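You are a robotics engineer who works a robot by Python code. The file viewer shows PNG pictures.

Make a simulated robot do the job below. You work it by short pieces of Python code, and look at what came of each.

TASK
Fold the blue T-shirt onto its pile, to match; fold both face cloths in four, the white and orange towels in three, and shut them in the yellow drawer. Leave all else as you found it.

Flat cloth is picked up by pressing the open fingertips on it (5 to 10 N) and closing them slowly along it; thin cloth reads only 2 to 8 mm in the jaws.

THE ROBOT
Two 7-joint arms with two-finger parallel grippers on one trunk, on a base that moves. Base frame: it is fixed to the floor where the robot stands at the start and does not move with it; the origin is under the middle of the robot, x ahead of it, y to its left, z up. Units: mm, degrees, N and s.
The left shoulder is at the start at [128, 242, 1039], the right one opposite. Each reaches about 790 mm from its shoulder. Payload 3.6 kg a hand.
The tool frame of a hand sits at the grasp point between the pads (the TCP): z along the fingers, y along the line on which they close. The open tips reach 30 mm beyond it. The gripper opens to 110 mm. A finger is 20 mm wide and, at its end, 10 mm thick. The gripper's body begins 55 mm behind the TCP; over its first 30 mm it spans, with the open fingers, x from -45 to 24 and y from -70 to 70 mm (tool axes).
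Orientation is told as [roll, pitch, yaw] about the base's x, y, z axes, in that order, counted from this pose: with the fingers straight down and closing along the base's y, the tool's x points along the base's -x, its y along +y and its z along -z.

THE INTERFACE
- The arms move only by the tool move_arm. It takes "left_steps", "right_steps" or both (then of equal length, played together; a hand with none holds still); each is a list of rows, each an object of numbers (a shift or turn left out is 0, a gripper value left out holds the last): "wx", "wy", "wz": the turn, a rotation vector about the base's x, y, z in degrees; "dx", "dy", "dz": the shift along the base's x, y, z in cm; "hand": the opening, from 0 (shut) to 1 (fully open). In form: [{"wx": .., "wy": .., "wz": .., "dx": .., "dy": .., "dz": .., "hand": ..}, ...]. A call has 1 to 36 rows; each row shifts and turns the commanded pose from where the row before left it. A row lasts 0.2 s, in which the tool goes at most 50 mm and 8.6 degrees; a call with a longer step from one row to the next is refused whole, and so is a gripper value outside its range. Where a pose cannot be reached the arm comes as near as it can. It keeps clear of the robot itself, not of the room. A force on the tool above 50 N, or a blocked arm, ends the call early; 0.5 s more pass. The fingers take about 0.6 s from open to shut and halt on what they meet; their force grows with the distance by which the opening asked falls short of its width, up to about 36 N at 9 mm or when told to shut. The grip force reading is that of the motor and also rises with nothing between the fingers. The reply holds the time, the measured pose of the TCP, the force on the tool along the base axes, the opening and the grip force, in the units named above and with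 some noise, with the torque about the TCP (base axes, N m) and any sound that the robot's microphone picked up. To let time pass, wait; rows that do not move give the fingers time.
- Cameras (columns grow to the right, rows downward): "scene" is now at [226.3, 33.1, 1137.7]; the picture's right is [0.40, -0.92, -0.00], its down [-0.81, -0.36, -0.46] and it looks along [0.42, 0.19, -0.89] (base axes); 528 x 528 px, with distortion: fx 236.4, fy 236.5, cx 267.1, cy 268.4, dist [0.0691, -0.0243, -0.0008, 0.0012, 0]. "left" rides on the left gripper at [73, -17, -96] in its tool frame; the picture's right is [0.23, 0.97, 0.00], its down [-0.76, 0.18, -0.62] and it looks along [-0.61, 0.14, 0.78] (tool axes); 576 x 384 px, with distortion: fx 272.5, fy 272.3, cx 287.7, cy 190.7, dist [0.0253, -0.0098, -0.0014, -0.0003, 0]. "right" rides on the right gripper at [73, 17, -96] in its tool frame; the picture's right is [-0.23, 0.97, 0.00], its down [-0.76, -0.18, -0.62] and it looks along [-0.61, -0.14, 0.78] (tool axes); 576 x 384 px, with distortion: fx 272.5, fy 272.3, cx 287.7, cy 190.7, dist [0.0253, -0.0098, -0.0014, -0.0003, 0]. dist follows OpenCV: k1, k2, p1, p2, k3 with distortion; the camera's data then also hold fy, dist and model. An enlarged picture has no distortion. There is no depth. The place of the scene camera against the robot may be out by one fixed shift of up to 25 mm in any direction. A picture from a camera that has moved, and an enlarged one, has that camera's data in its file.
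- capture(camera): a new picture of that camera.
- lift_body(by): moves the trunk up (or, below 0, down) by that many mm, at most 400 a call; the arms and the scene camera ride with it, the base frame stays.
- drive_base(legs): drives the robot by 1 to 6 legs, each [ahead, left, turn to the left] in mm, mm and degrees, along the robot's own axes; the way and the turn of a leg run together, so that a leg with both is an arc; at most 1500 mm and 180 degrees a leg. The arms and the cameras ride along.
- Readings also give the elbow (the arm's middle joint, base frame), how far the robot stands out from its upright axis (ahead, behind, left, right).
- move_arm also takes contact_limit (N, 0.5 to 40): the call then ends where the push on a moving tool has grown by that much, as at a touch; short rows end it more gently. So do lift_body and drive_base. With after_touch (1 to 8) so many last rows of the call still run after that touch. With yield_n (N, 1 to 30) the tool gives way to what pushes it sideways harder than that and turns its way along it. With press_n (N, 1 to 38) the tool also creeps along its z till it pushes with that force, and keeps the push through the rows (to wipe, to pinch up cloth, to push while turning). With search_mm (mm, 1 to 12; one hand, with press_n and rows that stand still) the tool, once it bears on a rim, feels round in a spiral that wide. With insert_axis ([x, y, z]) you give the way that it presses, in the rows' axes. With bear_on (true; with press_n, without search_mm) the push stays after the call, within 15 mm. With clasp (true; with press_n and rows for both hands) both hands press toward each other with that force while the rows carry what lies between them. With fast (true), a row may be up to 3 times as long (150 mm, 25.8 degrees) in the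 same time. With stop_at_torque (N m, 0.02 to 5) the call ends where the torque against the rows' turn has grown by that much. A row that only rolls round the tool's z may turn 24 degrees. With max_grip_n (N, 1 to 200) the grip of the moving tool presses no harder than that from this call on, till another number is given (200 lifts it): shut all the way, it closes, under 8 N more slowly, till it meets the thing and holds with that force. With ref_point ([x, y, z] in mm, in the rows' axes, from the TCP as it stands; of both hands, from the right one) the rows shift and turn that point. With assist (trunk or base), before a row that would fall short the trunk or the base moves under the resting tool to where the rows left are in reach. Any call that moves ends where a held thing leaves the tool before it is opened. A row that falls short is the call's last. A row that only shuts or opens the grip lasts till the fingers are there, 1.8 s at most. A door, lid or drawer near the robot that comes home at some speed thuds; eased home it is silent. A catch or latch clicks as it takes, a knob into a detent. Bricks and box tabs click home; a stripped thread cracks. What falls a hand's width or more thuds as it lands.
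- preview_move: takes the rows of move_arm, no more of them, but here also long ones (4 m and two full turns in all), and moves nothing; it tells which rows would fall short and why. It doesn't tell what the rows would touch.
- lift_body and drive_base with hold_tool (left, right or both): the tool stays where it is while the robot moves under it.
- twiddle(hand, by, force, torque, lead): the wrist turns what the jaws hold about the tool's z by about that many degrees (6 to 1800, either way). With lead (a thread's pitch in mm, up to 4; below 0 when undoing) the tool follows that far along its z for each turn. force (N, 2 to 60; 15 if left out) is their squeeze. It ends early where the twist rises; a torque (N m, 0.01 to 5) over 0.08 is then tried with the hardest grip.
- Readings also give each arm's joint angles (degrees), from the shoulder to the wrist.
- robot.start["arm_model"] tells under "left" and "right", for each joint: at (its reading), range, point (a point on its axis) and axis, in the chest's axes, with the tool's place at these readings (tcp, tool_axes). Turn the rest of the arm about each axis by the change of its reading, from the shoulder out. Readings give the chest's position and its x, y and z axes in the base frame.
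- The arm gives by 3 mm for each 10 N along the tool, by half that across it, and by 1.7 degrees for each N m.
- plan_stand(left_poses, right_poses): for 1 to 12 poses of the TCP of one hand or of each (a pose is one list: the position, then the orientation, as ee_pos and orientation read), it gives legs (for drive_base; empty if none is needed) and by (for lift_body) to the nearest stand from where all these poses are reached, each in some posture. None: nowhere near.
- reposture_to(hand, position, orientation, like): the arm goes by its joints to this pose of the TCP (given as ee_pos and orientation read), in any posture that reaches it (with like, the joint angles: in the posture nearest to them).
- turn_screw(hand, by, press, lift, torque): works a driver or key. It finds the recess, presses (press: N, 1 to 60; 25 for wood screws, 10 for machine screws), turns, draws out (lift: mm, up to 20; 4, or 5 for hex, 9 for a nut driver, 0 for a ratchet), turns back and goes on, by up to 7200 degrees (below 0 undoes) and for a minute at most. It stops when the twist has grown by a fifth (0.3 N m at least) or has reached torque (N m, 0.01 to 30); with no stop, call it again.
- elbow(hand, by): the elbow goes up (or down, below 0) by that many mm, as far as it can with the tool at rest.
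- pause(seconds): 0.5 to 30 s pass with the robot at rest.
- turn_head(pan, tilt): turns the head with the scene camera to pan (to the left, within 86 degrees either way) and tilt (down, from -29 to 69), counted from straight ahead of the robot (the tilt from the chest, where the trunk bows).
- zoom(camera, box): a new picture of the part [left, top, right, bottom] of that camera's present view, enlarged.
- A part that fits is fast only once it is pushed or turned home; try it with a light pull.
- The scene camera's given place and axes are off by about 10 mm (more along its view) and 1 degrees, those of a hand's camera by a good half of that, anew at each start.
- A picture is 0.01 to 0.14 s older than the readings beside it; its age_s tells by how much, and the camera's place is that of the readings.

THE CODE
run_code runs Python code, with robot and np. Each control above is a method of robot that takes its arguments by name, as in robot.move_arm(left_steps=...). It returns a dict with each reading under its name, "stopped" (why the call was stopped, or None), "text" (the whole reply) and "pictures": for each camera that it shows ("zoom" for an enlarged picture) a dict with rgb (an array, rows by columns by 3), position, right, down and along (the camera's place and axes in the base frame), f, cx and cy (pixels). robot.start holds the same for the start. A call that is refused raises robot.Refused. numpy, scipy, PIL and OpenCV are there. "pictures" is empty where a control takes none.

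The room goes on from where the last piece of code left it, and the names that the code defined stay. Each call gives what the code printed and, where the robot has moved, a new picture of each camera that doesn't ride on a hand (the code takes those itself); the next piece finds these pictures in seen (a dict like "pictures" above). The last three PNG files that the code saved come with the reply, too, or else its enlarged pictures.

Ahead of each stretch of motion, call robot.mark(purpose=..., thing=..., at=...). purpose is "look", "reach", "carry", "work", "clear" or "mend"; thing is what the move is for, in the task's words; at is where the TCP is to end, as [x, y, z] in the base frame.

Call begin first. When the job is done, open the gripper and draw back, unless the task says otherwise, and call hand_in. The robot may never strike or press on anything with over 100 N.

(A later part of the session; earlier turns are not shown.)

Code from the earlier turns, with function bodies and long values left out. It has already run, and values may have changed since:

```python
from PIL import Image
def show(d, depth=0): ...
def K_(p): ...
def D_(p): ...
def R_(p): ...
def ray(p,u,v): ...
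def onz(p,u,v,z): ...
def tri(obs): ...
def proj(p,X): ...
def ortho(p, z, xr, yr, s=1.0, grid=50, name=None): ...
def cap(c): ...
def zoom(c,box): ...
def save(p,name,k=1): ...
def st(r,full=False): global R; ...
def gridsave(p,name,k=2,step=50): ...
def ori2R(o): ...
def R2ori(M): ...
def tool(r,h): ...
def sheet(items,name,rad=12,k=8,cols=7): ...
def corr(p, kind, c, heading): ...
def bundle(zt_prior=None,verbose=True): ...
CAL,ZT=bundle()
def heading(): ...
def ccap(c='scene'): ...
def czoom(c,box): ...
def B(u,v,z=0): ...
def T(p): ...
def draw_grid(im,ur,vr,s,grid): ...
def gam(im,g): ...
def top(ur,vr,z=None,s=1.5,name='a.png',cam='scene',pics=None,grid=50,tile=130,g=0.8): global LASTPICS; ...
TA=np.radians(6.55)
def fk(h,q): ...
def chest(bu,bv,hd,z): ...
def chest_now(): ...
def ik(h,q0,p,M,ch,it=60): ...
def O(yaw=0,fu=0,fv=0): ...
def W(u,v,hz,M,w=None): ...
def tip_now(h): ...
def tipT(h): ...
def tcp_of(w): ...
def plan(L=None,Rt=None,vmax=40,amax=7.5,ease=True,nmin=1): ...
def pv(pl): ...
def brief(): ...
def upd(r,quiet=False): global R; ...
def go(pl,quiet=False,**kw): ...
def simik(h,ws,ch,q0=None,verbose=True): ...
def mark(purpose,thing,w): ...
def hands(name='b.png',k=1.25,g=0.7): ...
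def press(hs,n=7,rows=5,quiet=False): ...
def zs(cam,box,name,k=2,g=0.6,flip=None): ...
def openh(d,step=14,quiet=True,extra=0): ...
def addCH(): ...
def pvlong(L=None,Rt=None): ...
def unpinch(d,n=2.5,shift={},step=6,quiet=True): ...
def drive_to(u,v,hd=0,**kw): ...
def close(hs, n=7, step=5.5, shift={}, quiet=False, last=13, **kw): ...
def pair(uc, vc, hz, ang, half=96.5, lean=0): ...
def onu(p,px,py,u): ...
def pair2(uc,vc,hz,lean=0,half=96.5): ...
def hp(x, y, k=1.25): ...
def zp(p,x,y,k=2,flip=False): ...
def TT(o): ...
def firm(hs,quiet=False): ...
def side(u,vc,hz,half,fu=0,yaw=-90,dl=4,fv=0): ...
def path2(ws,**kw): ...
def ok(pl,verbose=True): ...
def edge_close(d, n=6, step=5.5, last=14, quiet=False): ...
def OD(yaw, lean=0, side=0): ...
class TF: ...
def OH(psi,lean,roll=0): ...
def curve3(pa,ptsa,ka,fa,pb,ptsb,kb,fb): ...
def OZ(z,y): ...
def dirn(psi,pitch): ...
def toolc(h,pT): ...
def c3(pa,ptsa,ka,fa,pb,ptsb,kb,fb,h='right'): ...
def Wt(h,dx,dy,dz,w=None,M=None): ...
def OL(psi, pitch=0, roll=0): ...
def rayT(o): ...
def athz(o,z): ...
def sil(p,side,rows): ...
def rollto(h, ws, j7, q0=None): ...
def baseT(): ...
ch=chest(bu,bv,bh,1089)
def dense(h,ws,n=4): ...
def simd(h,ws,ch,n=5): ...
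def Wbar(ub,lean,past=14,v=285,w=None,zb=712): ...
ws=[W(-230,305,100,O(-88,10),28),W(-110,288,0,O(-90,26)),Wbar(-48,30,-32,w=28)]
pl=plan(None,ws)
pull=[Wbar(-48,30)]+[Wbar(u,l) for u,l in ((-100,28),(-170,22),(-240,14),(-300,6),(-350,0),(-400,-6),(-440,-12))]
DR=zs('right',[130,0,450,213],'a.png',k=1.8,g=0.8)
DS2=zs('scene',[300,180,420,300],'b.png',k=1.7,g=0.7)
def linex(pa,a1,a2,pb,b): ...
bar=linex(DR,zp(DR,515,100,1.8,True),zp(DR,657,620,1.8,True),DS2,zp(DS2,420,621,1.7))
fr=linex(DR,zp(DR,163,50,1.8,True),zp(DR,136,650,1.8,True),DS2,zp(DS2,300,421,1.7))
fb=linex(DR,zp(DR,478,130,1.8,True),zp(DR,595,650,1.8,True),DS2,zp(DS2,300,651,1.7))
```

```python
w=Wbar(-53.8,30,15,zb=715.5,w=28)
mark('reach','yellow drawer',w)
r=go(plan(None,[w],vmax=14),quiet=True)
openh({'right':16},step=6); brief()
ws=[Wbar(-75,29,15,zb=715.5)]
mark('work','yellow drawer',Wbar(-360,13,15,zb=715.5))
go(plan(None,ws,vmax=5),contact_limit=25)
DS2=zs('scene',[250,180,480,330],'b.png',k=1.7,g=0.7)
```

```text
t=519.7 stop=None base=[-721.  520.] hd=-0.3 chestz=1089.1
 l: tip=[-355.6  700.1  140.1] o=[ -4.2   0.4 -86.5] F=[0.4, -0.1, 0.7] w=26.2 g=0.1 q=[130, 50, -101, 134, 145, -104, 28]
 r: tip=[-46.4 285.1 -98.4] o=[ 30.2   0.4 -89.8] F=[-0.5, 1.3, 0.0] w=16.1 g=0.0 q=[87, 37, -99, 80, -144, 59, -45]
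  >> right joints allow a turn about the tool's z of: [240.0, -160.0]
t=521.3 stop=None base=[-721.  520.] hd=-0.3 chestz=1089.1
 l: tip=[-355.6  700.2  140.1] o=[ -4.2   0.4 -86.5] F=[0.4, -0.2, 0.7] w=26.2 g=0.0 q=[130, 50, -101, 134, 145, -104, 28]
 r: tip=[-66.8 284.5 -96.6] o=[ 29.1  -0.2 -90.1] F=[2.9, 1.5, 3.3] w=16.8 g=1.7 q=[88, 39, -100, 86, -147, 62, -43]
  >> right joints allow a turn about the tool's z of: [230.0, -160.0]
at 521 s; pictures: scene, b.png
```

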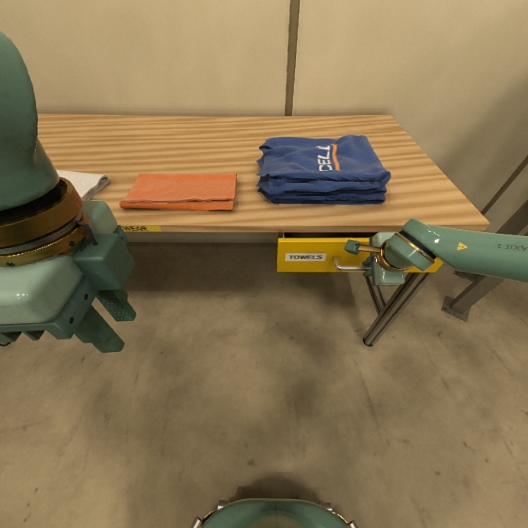

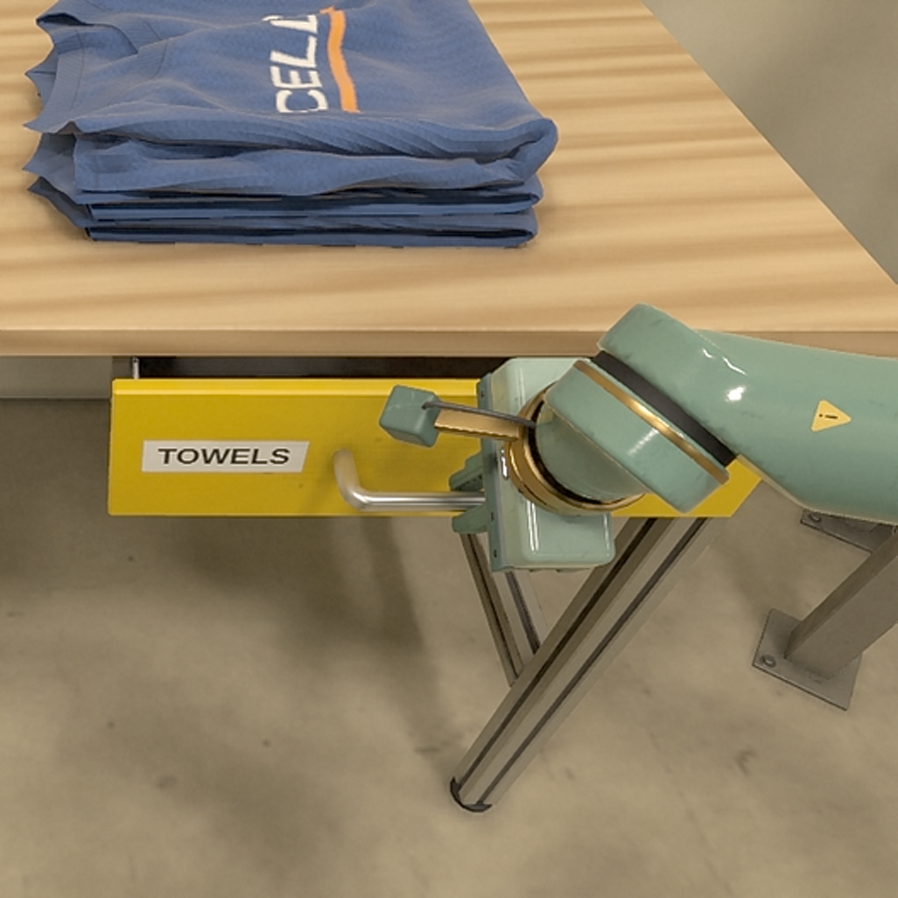

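```python
ws=[Wbar(-150,24,15,zb=715.5),Wbar(-220,19,15,zb=715.5),Wbar(-285,15,15,zb=715.5)]
pl=plan(None,ws,vmax=22)
if ok(pl): go(pl)
DS2=zs('scene',[250,200,520,400],'b.png',k=1.9,g=0.6)
```

```text
rows 11 every row is in reach
t=523.9 stop=None base=[-721.  520.] hd=-0.3 chestz=1089.3
 l: tip=[-355.5  699.8  140.1] o=[ -4.2   0.4 -86.5] F=[0.1, -0.1, 0.8] w=26.2 g=0.0 q=[130, 50, -101, 134, 145, -104, 28]
 r: tip=[-281.   284.9  -99.6] o=[ 15.2  -0.2 -90. ] F=[3.1, -0.5, 2.2] w=16.8 g=1.8 q=[88, 56, -108, 126, -156, 81, -32]
  >> right joints allow a turn about the tool's z of: [220.0, -170.0]
at 524 s; pictures: scene, b.png
```

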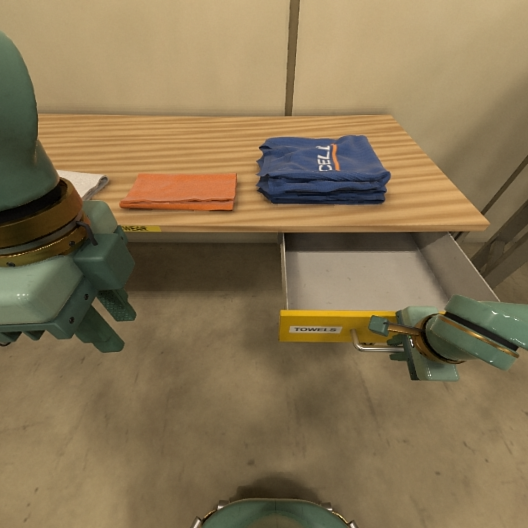

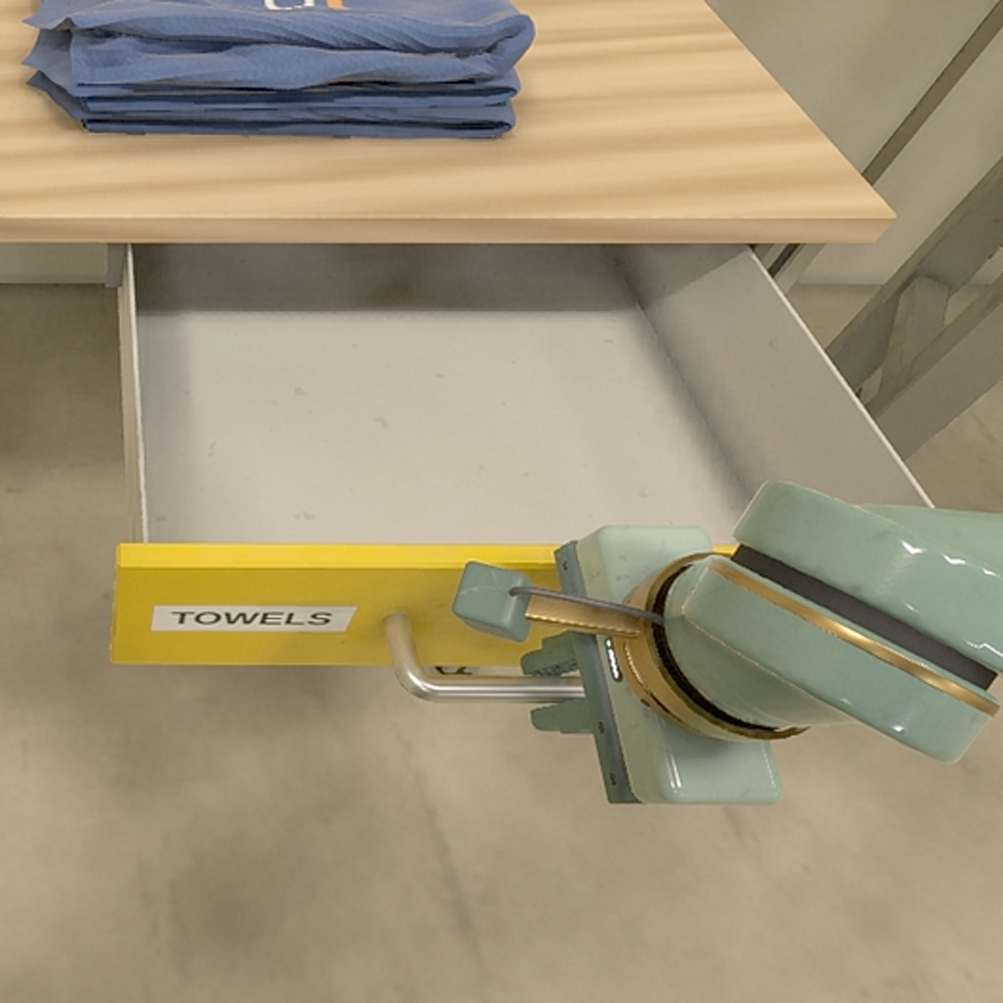

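```python
ws=[Wbar(-340,11,15,zb=715.5),Wbar(-395,8,14,zb=715.5)]
pl=plan(None,ws,vmax=8)
if ok(pl): r=go(pl,contact_limit=10)
DS2=zs('scene',[250,200,528,430],'b.png',k=1.9,g=0.6)
```

```text
rows 16 every row is in reach
t=528.8 stop=None base=[-721.  520.] hd=-0.3 chestz=1089.5
 l: tip=[-355.6  700.1  140.2] o=[ -4.2   0.4 -86.5] F=[0.2, -0.1, 0.7] w=26.2 g=0.1 q=[130, 50, -101, 134, 145, -104, 28]
 r: tip=[-393.5  285.1  -99.7] o=[  7.7   0.2 -90. ] F=[2.6, 0.4, 1.7] w=16.8 g=1.4 q=[85, 62, -114, 142, -162, 87, -26]
  >> right joints allow a turn about the tool's z of: [200.0, -170.0]
at 529 s; pictures: scene, b.png
```

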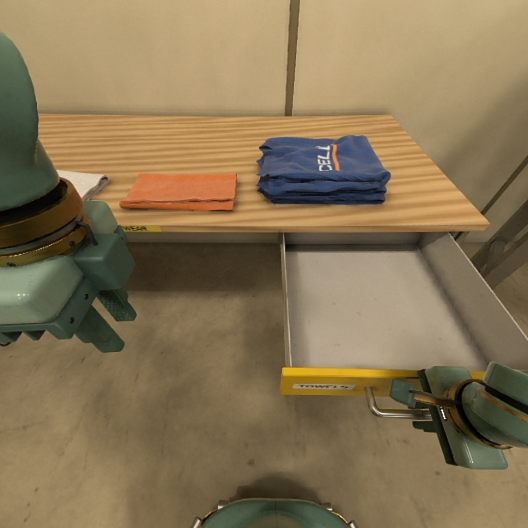

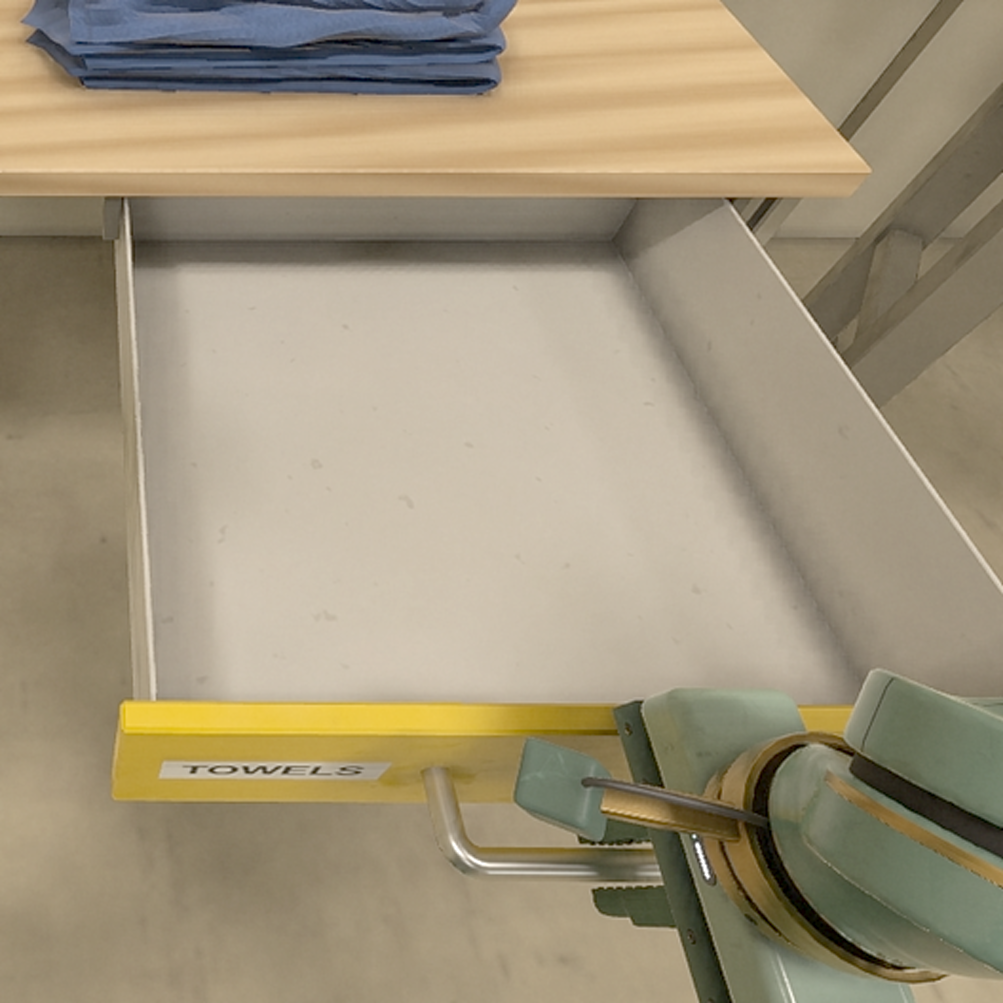

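```python
def onv(o,v):
    p,d=rayT(o); return (p+d*(v-p[1])/d[1]).round(0)
P=lambda x,y: zp(DS2,x,y,1.9)
for zt in (-28,-35): print('right wall top',athz(P(726,200),zt).round(0),athz(P(995,580),zt).round(0),'left wall top',athz(P(128,200),zt).round(0),athz(P(154,695),zt).round(0))
for v in (84,90): print('floor/right wall',onv(P(615,241),v),onv(P(740,470),v),onv(P(850,660),v))
print('back-left floor corner',athz(P(134,240),-136).round(0),'front inner top',athz(P(300,702),-24).round(0),'front outer top',athz(P(300,729),-24).round(0),'table edge',athz(P(400,172),0).round(0))
```

```text
right wall top [  1.  82. -28.] [-280.   84.  -28.] left wall top [ -0. 497. -28.] [-337.  499.  -28.]
right wall top [  9.  75. -35.] [-276.   76.  -35.] left wall top [  8. 497. -35.] [-334.  498.  -35.]
floor/right wall [  69.   84. -132.] [-150.   84. -136.] [-279.   84. -134.]
floor/right wall [  62.   90. -125.] [-154.   90. -129.] [-282.   90. -127.]
back-left floor corner [  73.  484. -136.] front inner top [-341.  434.  -24.] front outer top [-352.  436.  -24.] table edge [ -4. 317.   0.]
at 529 s; pictures: none, as the robot has not moved
```

```python
bu,bv,bh=baseT()
mark('clear','yellow drawer',W(-390,285,-40,O(-90,6)))
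openh({'right':30},step=8)
du=bu-(-262); dv=bv-800
Rt=[W(-396,285,-50,O(-90,4)),W(-350,290,50,O(-70,0)),W(148+du,640+dv,135,O(-5,0,6),52)]
L=[W(-350,700,140,O(-75,-3)),W(-335,690,138,O(-45,-2,-3)),W(142+du,935+dv,130,O(0,0,-8),52)]
pl=plan(L,Rt)
def drive_via(pts,hd=0,**kw):
    x,y,h=R['robot x, y, heading']; legs=[]; p=np.array([x,y]); 
    for i,(u,v) in enumerate(pts):
        a=np.radians(h); d=B(u,v)[:2]-p; dt=(np.degrees(TA)+hd-h) if i==0 else 0
        legs.append([float(d[0]*np.cos(a)+d[1]*np.sin(a)),float(-d[0]*np.sin(a)+d[1]*np.cos(a)),float(dt)]); p=B(u,v)[:2]; h+=dt
    return upd(robot.drive_base(legs=legs,**kw))
if ok(pl):
    go(pl)
    robot.mark(purpose='reach',thing='orange towel',at=[float(x) for x in tcp_of(W(142,908,10,O(0,0,-12)))])
    drive_via([(-620,790),(-262,810)])
HP=hands('b.png'); top((0,350),(500,1100),s=1.7,name='a.png',z=ZT+12);
```

```text
rows 16 right hand would fall short: row 2, 3 (row 2: joint 4 at its end (1 is at the shoulder); short by 21.0 mm and 1.0 degrees; another posture of the arm reaches the last pose; with assist the robot looks for a place from which the rows are in reach)
at 530 s; pictures: scene, b.png, a.png
```

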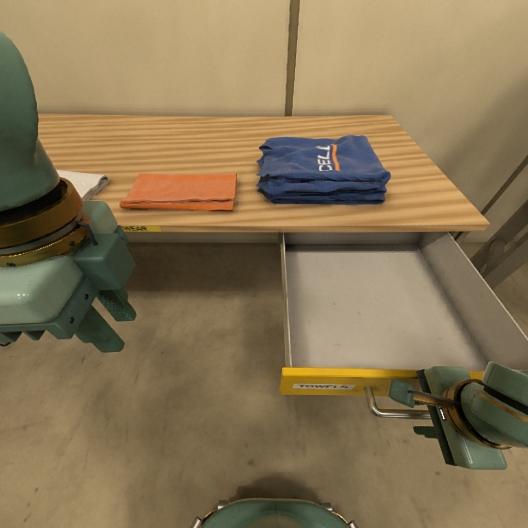

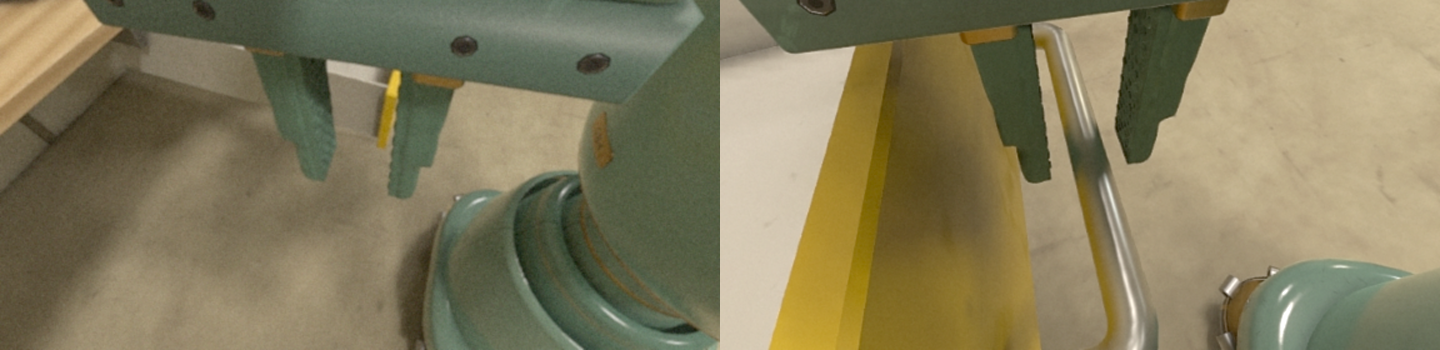

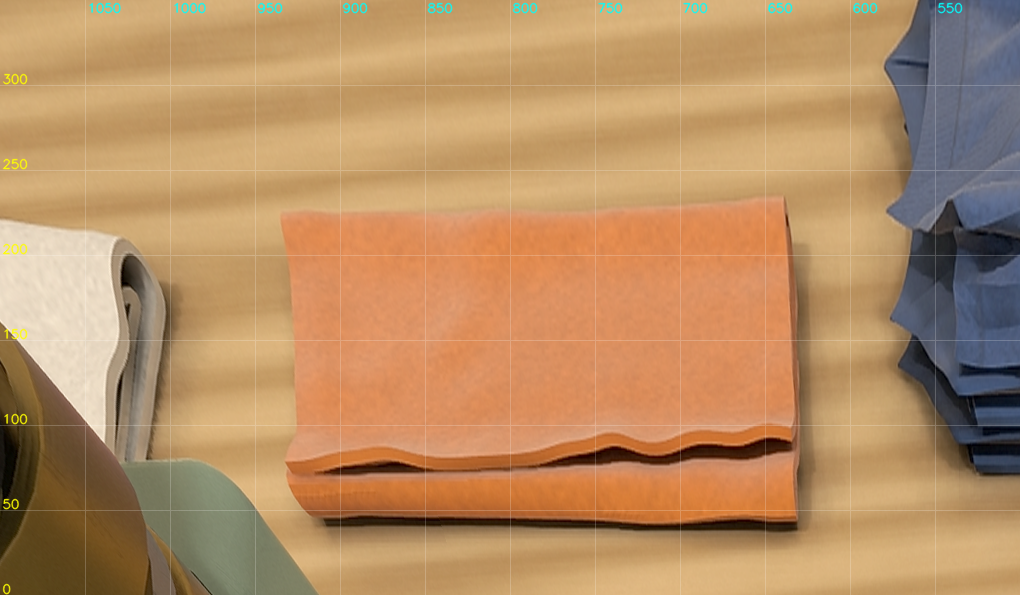

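```python
Rt=[W(-396,285,-68,O(-90,0)),W(-385,283,-10,O(-85,-12)),W(-345,300,65,O(-55,-8,2)),W(148+du,640+dv,135,O(-5,0,6),52)]
L=[W(-354,700,140,O(-82,-4)),W(-350,700,140,O(-70,-3)),W(-335,690,138,O(-42,-2,-3)),W(142+du,935+dv,130,O(0,0,-8),52)]
pl=plan(L,Rt)
if ok(pl):
    go(pl)
    robot.mark(purpose='reach',thing='orange towel',at=[float(x) for x in tcp_of(W(142,908,10,O(0,0,-12)))])
    drive_via([(-620,790),(-262,810)])
HP=hands('b.png'); top((0,350),(500,1100),s=1.7,name='a.png',z=ZT+12);
```

```text
rows 15 every row is in reach
t=533.2 stop=None base=[-721.  520.] hd=-0.3 chestz=1088.6
 l: tip=[-316.7  654.7  129.6] o=[-7.8 -0.1 -0.2] F=[-0.1, 0.0, 1.1] w=51.8 g=0.0 q=[138, 44, -114, 129, 134, -81, 101]
 r: tip=[-311.   359.   134.9] o=[ 5.9  0.7 -5.1] F=[-0.3, -0.1, -0.4] w=51.8 g=0.1 q=[123, 49, -96, 128, -105, 100, -128]
  >> left joints allow a turn about the tool's z of: [330.0, -100.0]
  >> right joints allow a turn about the tool's z of: [330.0, -40.0]
t=540.1 stop=None base=[-277.  806.] hd=-0.8 chestz=1088.5
 l: tip=[132.8 933.  130.1] o=[-7.9 -0.1 -1. ] F=[0.1, -0.3, 0.7] w=51.8 g=0.0 q=[138, 44, -114, 129, 134, -81, 100]
 r: tip=[135.1 637.5 134.9] o=[ 5.9  0.7 -6. ] F=[-0.3, 0.1, -0.1] w=51.8 g=0.0 q=[123, 49, -96, 128, -105, 100, -128]
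at 540 s; pictures: scene, b.png, a.png
```

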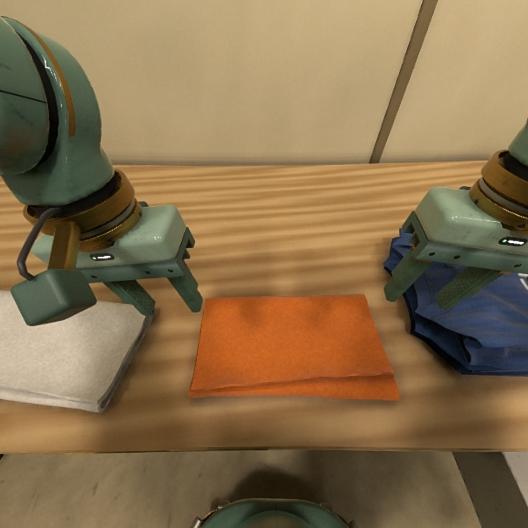

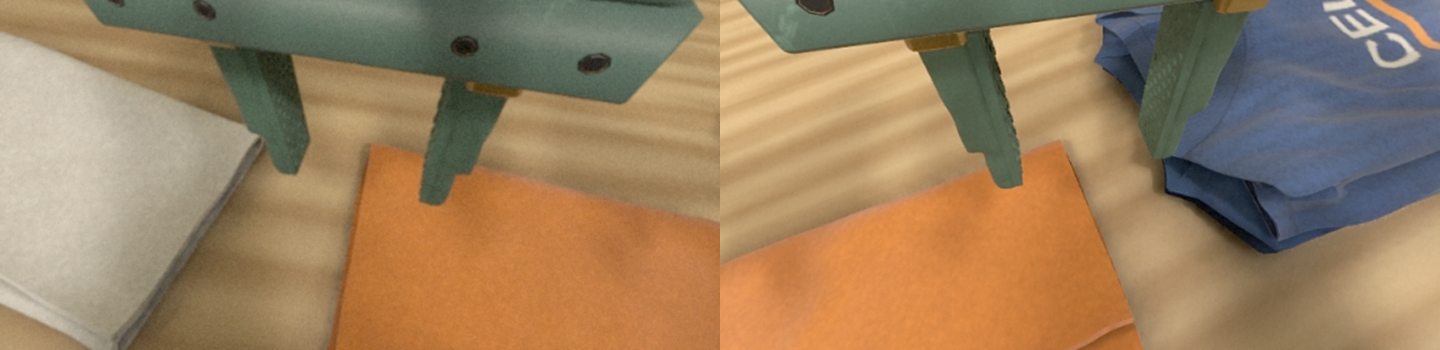

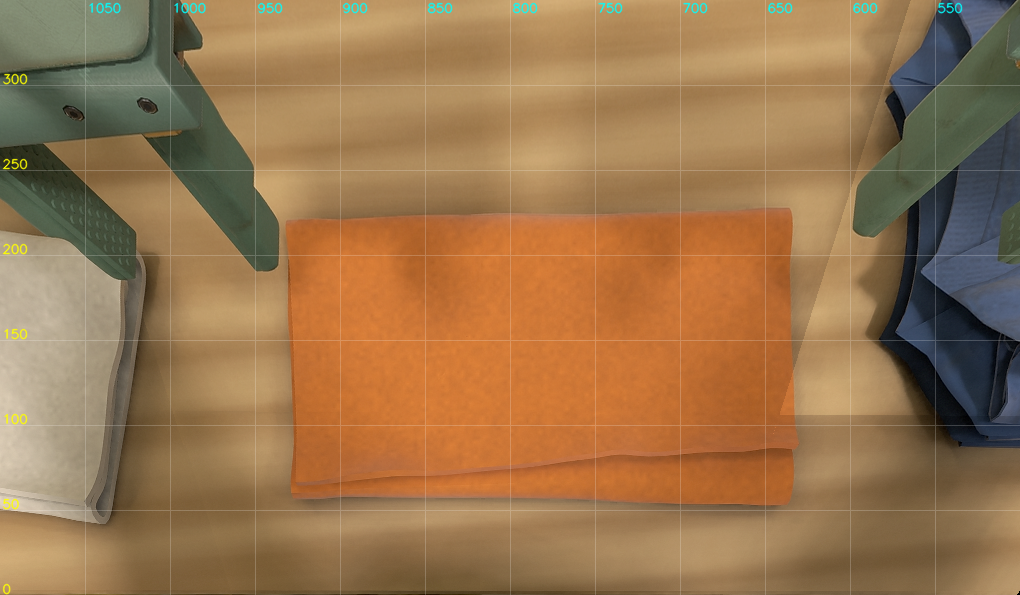

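```python
a=top((60,240),(850,1010),s=4,name=None,z=ZT+3+8,pics=[HP[0]]); b=top((60,240),(560,720),s=4,name=None,z=ZT-2+8,pics=[HP[1]])
Image.fromarray(np.hstack([draw_grid(gam(a,.8),(60,240),(850,1010),4,20),draw_grid(gam(b,.8),(60,240),(560,720),4,20)])).save('c.png')
```

```text
at 540 s; pictures: c.png
```

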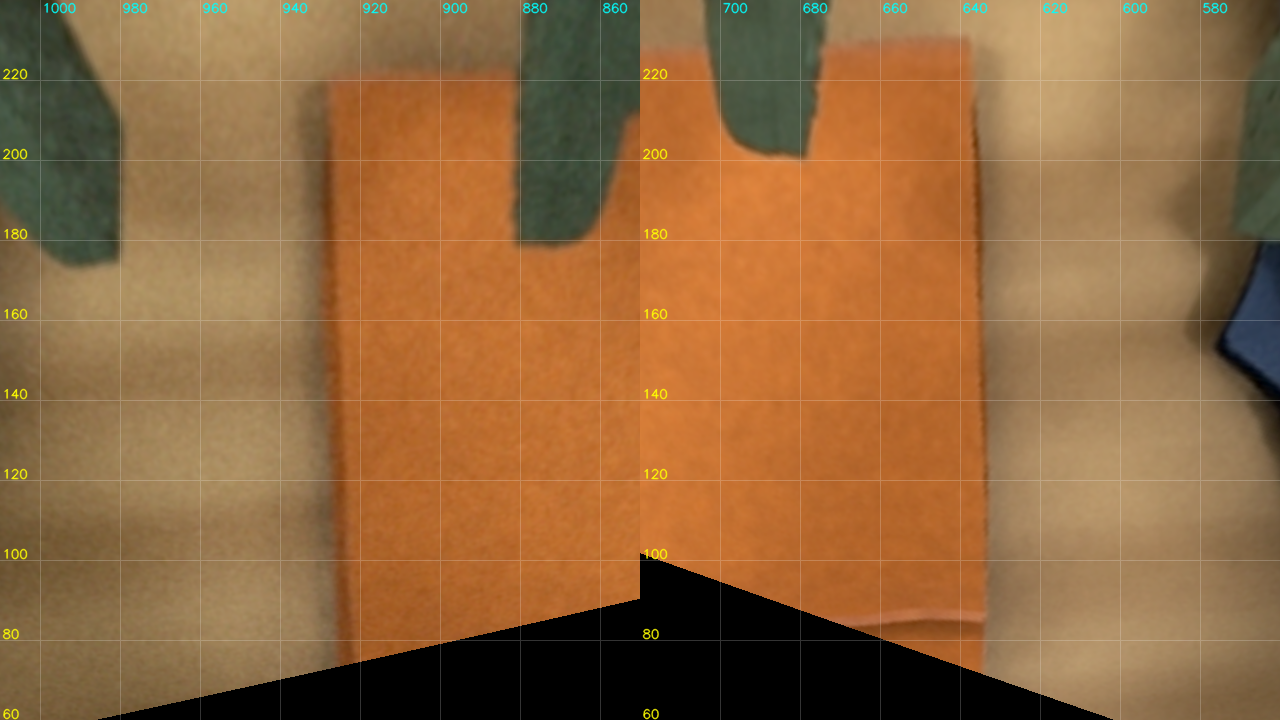

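```python
L=[W(140,914,50,O(0,0,-11)),W(140,907,13.5,O(0,0,-12))]
mark('reach','orange towel',L[-1])
pl=plan(L,None,vmax=28)
if ok(pl):
    go(pl,quiet=True); press(['left'],6,4)
    edge_close({'left':(0,-19,O(0,0,-22))},6,last=19); firm(['left'])
HP=hands('b.png'); zs('left',[190,40,410,200],'a.png',k=1.6,g=0.7); zs('scene',[150,270,420,420],'c.png',k=1.7,g=0.7);
```

```text
rows 6 every row is in reach
t=543.3 stop=None base=[-277.  806.] hd=-0.8 chestz=1088.5
 l: tip=[140.7 906.3   9.8] o=[-12.    0.2  -0. ] F=[-1.1, 1.6, 5.0] w=52.1 g=0.5 q=[119, 39, -118, 127, 107, -66, 104]
 r: tip=[135.1 637.5 134.8] o=[ 5.9  0.7 -6. ] F=[-0.2, 0.1, -0.2] w=51.8 g=0.2 q=[123, 49, -96, 128, -105, 100, -128]
  >> left joints allow a turn about the tool's z of: [280.0, -70.0]
t=545.6 stop=None base=[-277.  806.] hd=-0.8 chestz=1088.5
 l: tip=[141.3 887.8  11.3] o=[-22.4  -0.3   0.2] F=[0.8, 1.0, 7.5] w=11.2 g=35.7 q=[114, 45, -115, 128, 102, -58, 98]
 r: tip=[135.1 637.4 134.7] o=[ 5.9  0.7 -6.1] F=[-0.2, 0.2, -0.4] w=51.8 g=0.1 q=[123, 49, -96, 128, -105, 100, -128]
  >> left joints allow a turn about the tool's z of: [270.0, -90.0]
at 546 s; pictures: scene, b.png, a.png, c.png
```

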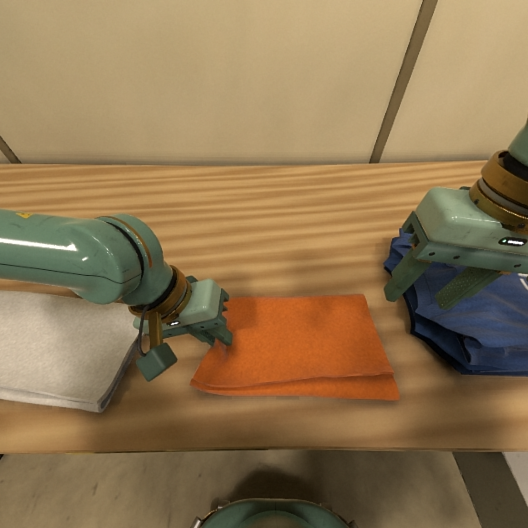

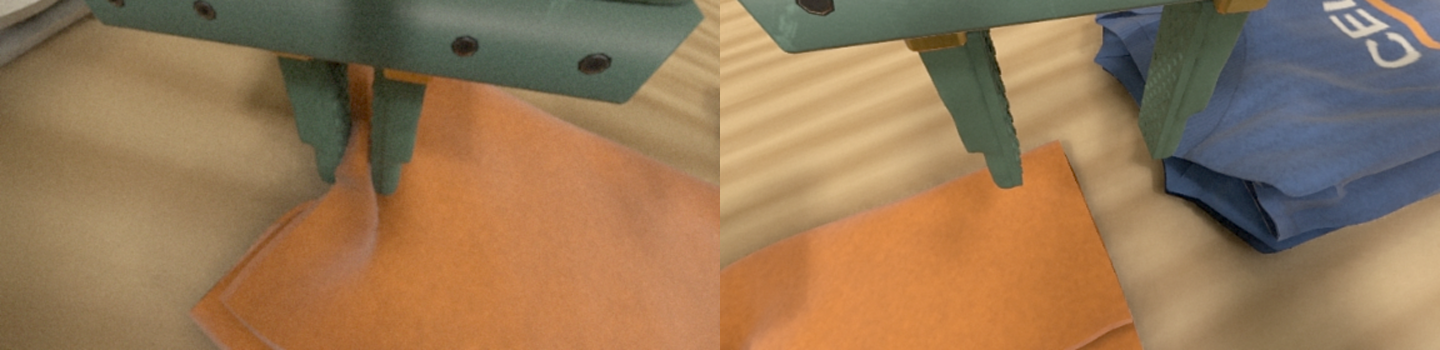

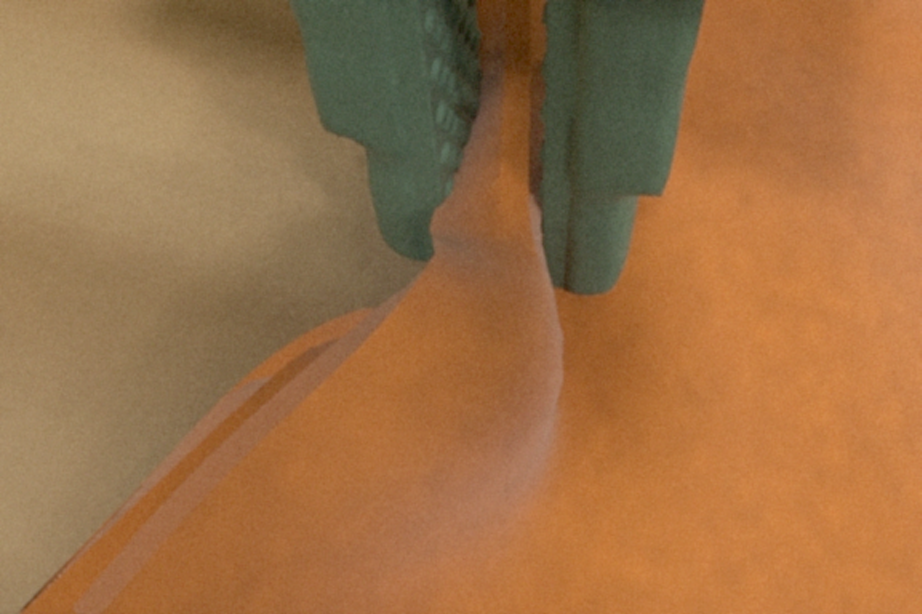

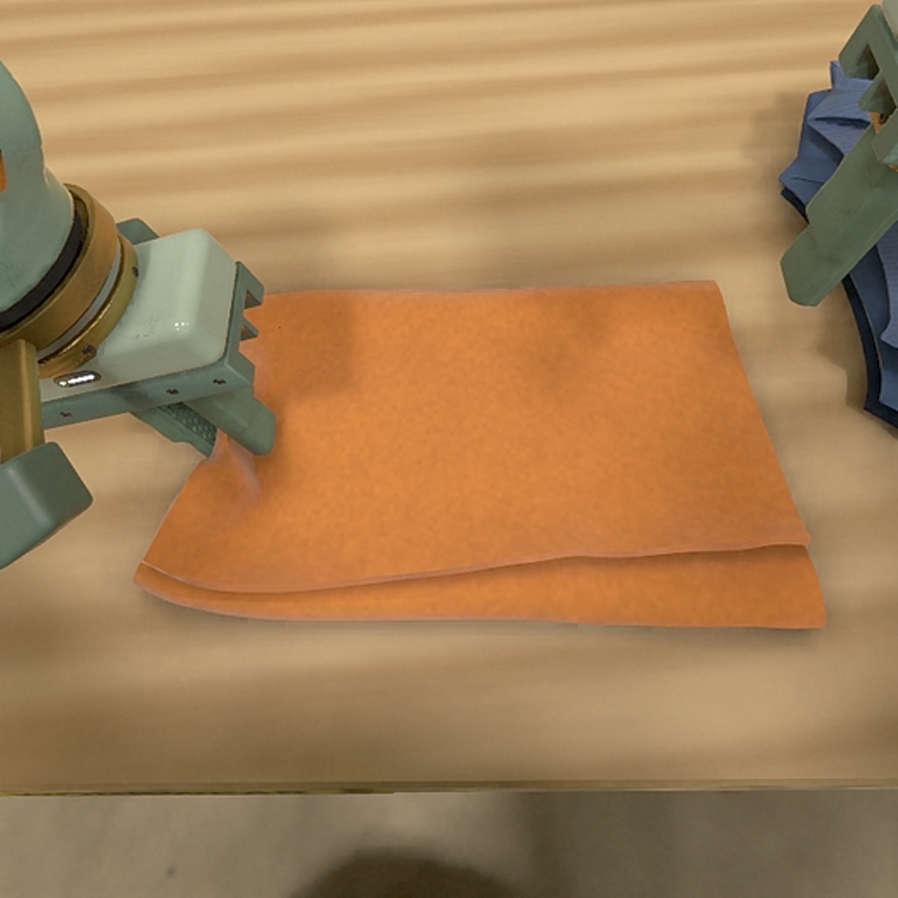

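```python
L=[W(141,905,20,O(0,0,-20)),W(141,938,20,O(0,0,-17))]
Rt=[W(141,685,100,O(-2,0,9)),W(144,706,38,O(0,0,12))]
mark('reach','orange towel',Rt[-1])
pl=plan(L,Rt,vmax=20)
if ok(pl): go(pl)
HP=hands('b.png'); top((60,240),(610,770),s=4,name='a.png',z=ZT-2+8,pics=[HP[1]],grid=20);
```

```text
rows 8 every row is in reach
t=547.7 stop=None base=[-277.  806.] hd=-0.8 chestz=1088.5
 l: tip=[140.  937.1  18.3] o=[-16.8   0.   -0.1] F=[0.4, -0.6, 0.7] w=10.5 g=36.0 q=[118, 50, -117, 130, 108, -65, 95]
 r: tip=[143.8 705.9  37.8] o=[11.9  0.2 -0. ] F=[0.3, 0.2, -0.5] w=51.8 g=0.0 q=[107, 39, -99, 125, -115, 84, -120]
  >> left joints allow a turn about the tool's z of: [270.0, -90.0]
  >> right joints allow a turn about the tool's z of: [330.0, -50.0]
at 548 s; pictures: scene, b.png, a.png
```

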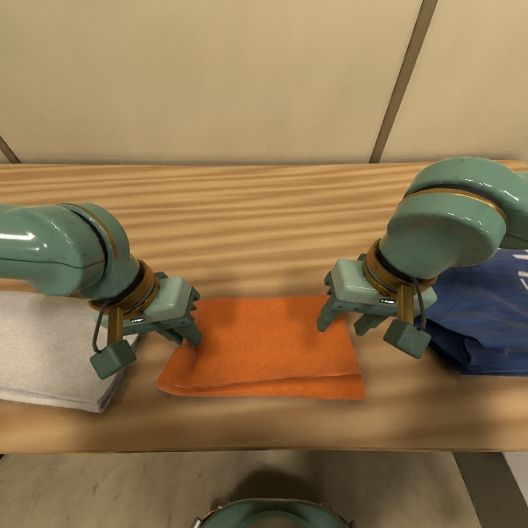

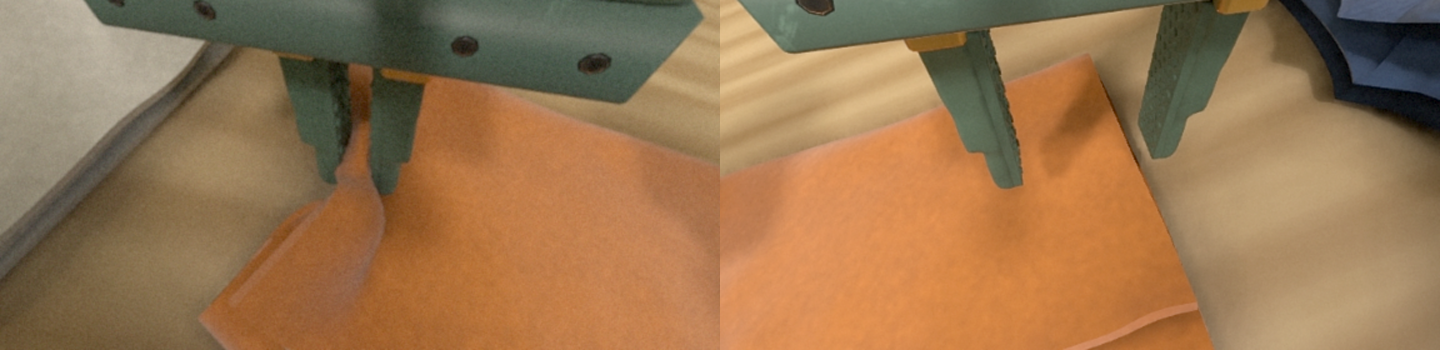

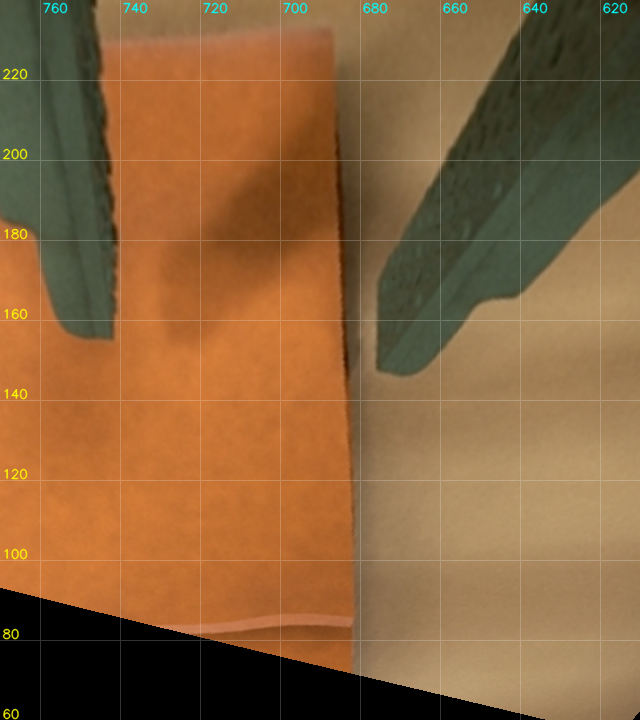

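```python
w=W(143,704.5,8.5,O(0,0,12))
mark('reach','orange towel',w)
go(plan(None,[w],vmax=15),quiet=True); press(['right'],6,4,quiet=True); print(tipT('right'),R['right_contact_force'])
edge_close({'right':(0,19,O(0,0,22))},6,last=19); firm(['right'])
if R['right_gripper_width']>6.5:
    L=[W(140,936,45,O(0,0,-15)),W(140,932,95,O(0,0,-10))]; Rt=[W(143,723,38,O(0,0,18)),W(143,719,91,O(0,0,10))]
    mark('carry','orange towel',Rt[-1])
    pl=plan(L,Rt,vmax=22)
    if ok(pl): go(pl)
HP=hands('b.png'); zs('scene',[130,240,400,430],'c.png',k=1.8,g=0.7);
```

```text
[144.1 705.1   5.9] [-0.6, -0.2, 6.0]
t=552.5 stop=None base=[-277.  806.] hd=-0.8 chestz=1088.5
 l: tip=[140.4 936.8  18.2] o=[-16.8   0.   -0.1] F=[0.4, -0.4, 1.1] w=10.5 g=36.2 q=[118, 50, -117, 130, 108, -65, 95]
 r: tip=[144.7 724.3   7.5] o=[22.8  0.   0.2] F=[-1.0, -1.3, 6.4] w=9.4 g=35.8 q=[98, 43, -97, 124, -116, 71, -120]
  >> right joints allow a turn about the tool's z of: [330.0, -60.0]
rows 5 every row is in reach
t=554.0 stop=None base=[-277.  806.] hd=-0.8 chestz=1088.4
 l: tip=[139.9 932.2  95. ] o=[-9.9  0.3 -0.3] F=[0.3, -1.6, 0.3] w=10.5 g=35.9 q=[132, 45, -114, 129, 126, -77, 100]
 r: tip=[142.3 719.4  88.4] o=[ 9.9  0.  -0. ] F=[-0.4, 1.5, -0.7] w=8.8 g=34.6 q=[114, 36, -95, 124, -110, 91, -120]
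  >> left joints allow a turn about the tool's z of: [320.0, -100.0]
  >> right joints allow a turn about the tool's z of: [330.0, -50.0]
at 554 s; pictures: scene, b.png, c.png
```

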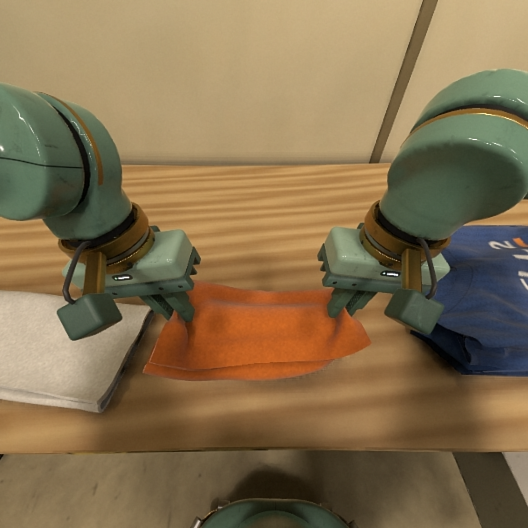

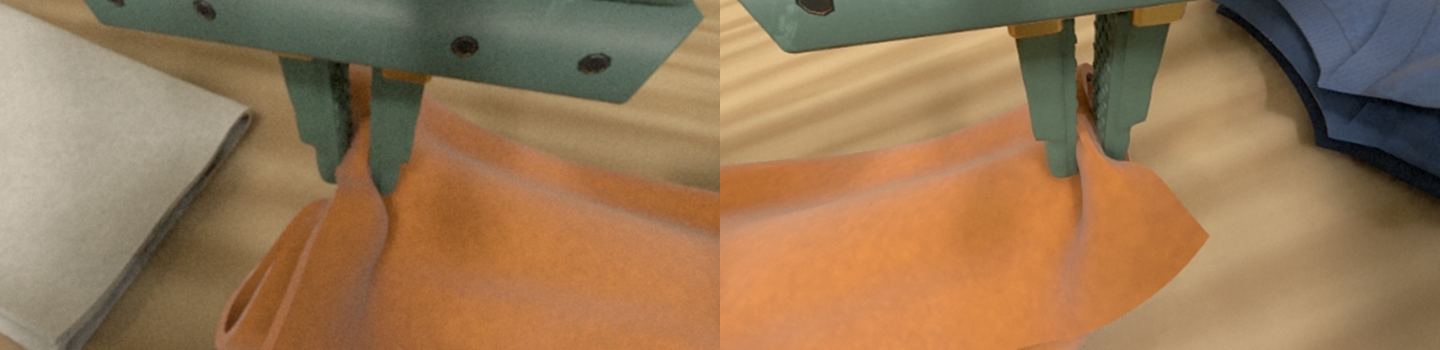

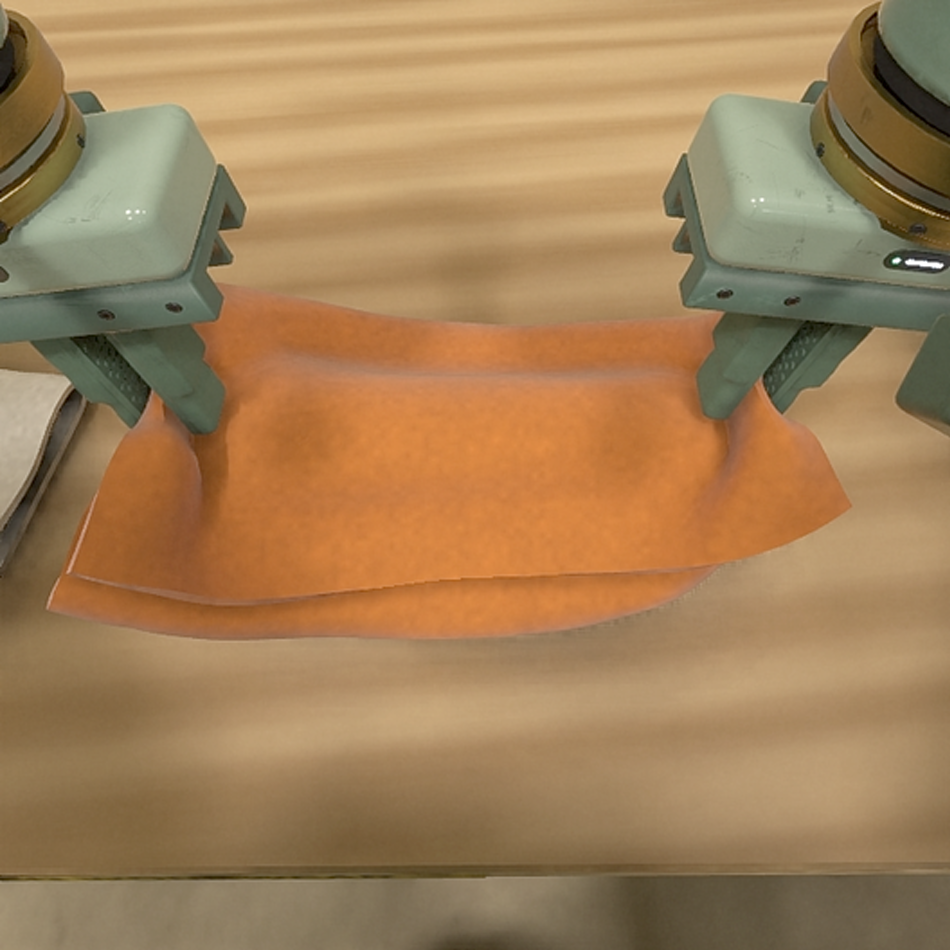

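```python
mark('carry','orange towel',W(-65,184,-120,O(0,0,5)))
drive_via([(-640,780),(-645,270)])
print(baseT())
bu,bv,bh=baseT()
DS=zs('scene',[100,180,440,460],'a.png',k=1.9,g=0.6); HP=hands('b.png')
```

```text
t=559.6 stop=None base=[-646.  263.] hd=0.9 chestz=1088.7
 l: tip=[-236.3  407.5   94.6] o=[-9.9  0.3  1.6] F=[0.4, -1.4, 0.2] w=10.5 g=35.4 q=[132, 45, -114, 129, 126, -77, 100]
 r: tip=[-226.5  195.3   88.4] o=[9.9 0.  1.8] F=[-0.4, 1.2, -0.8] w=8.8 g=34.1 q=[114, 36, -95, 124, -110, 91, -120]
(np.float64(-645.9046238122359), np.float64(263.09579422327175), np.float64(0.8500000000000005))
at 561 s; pictures: scene, a.png, b.png
```

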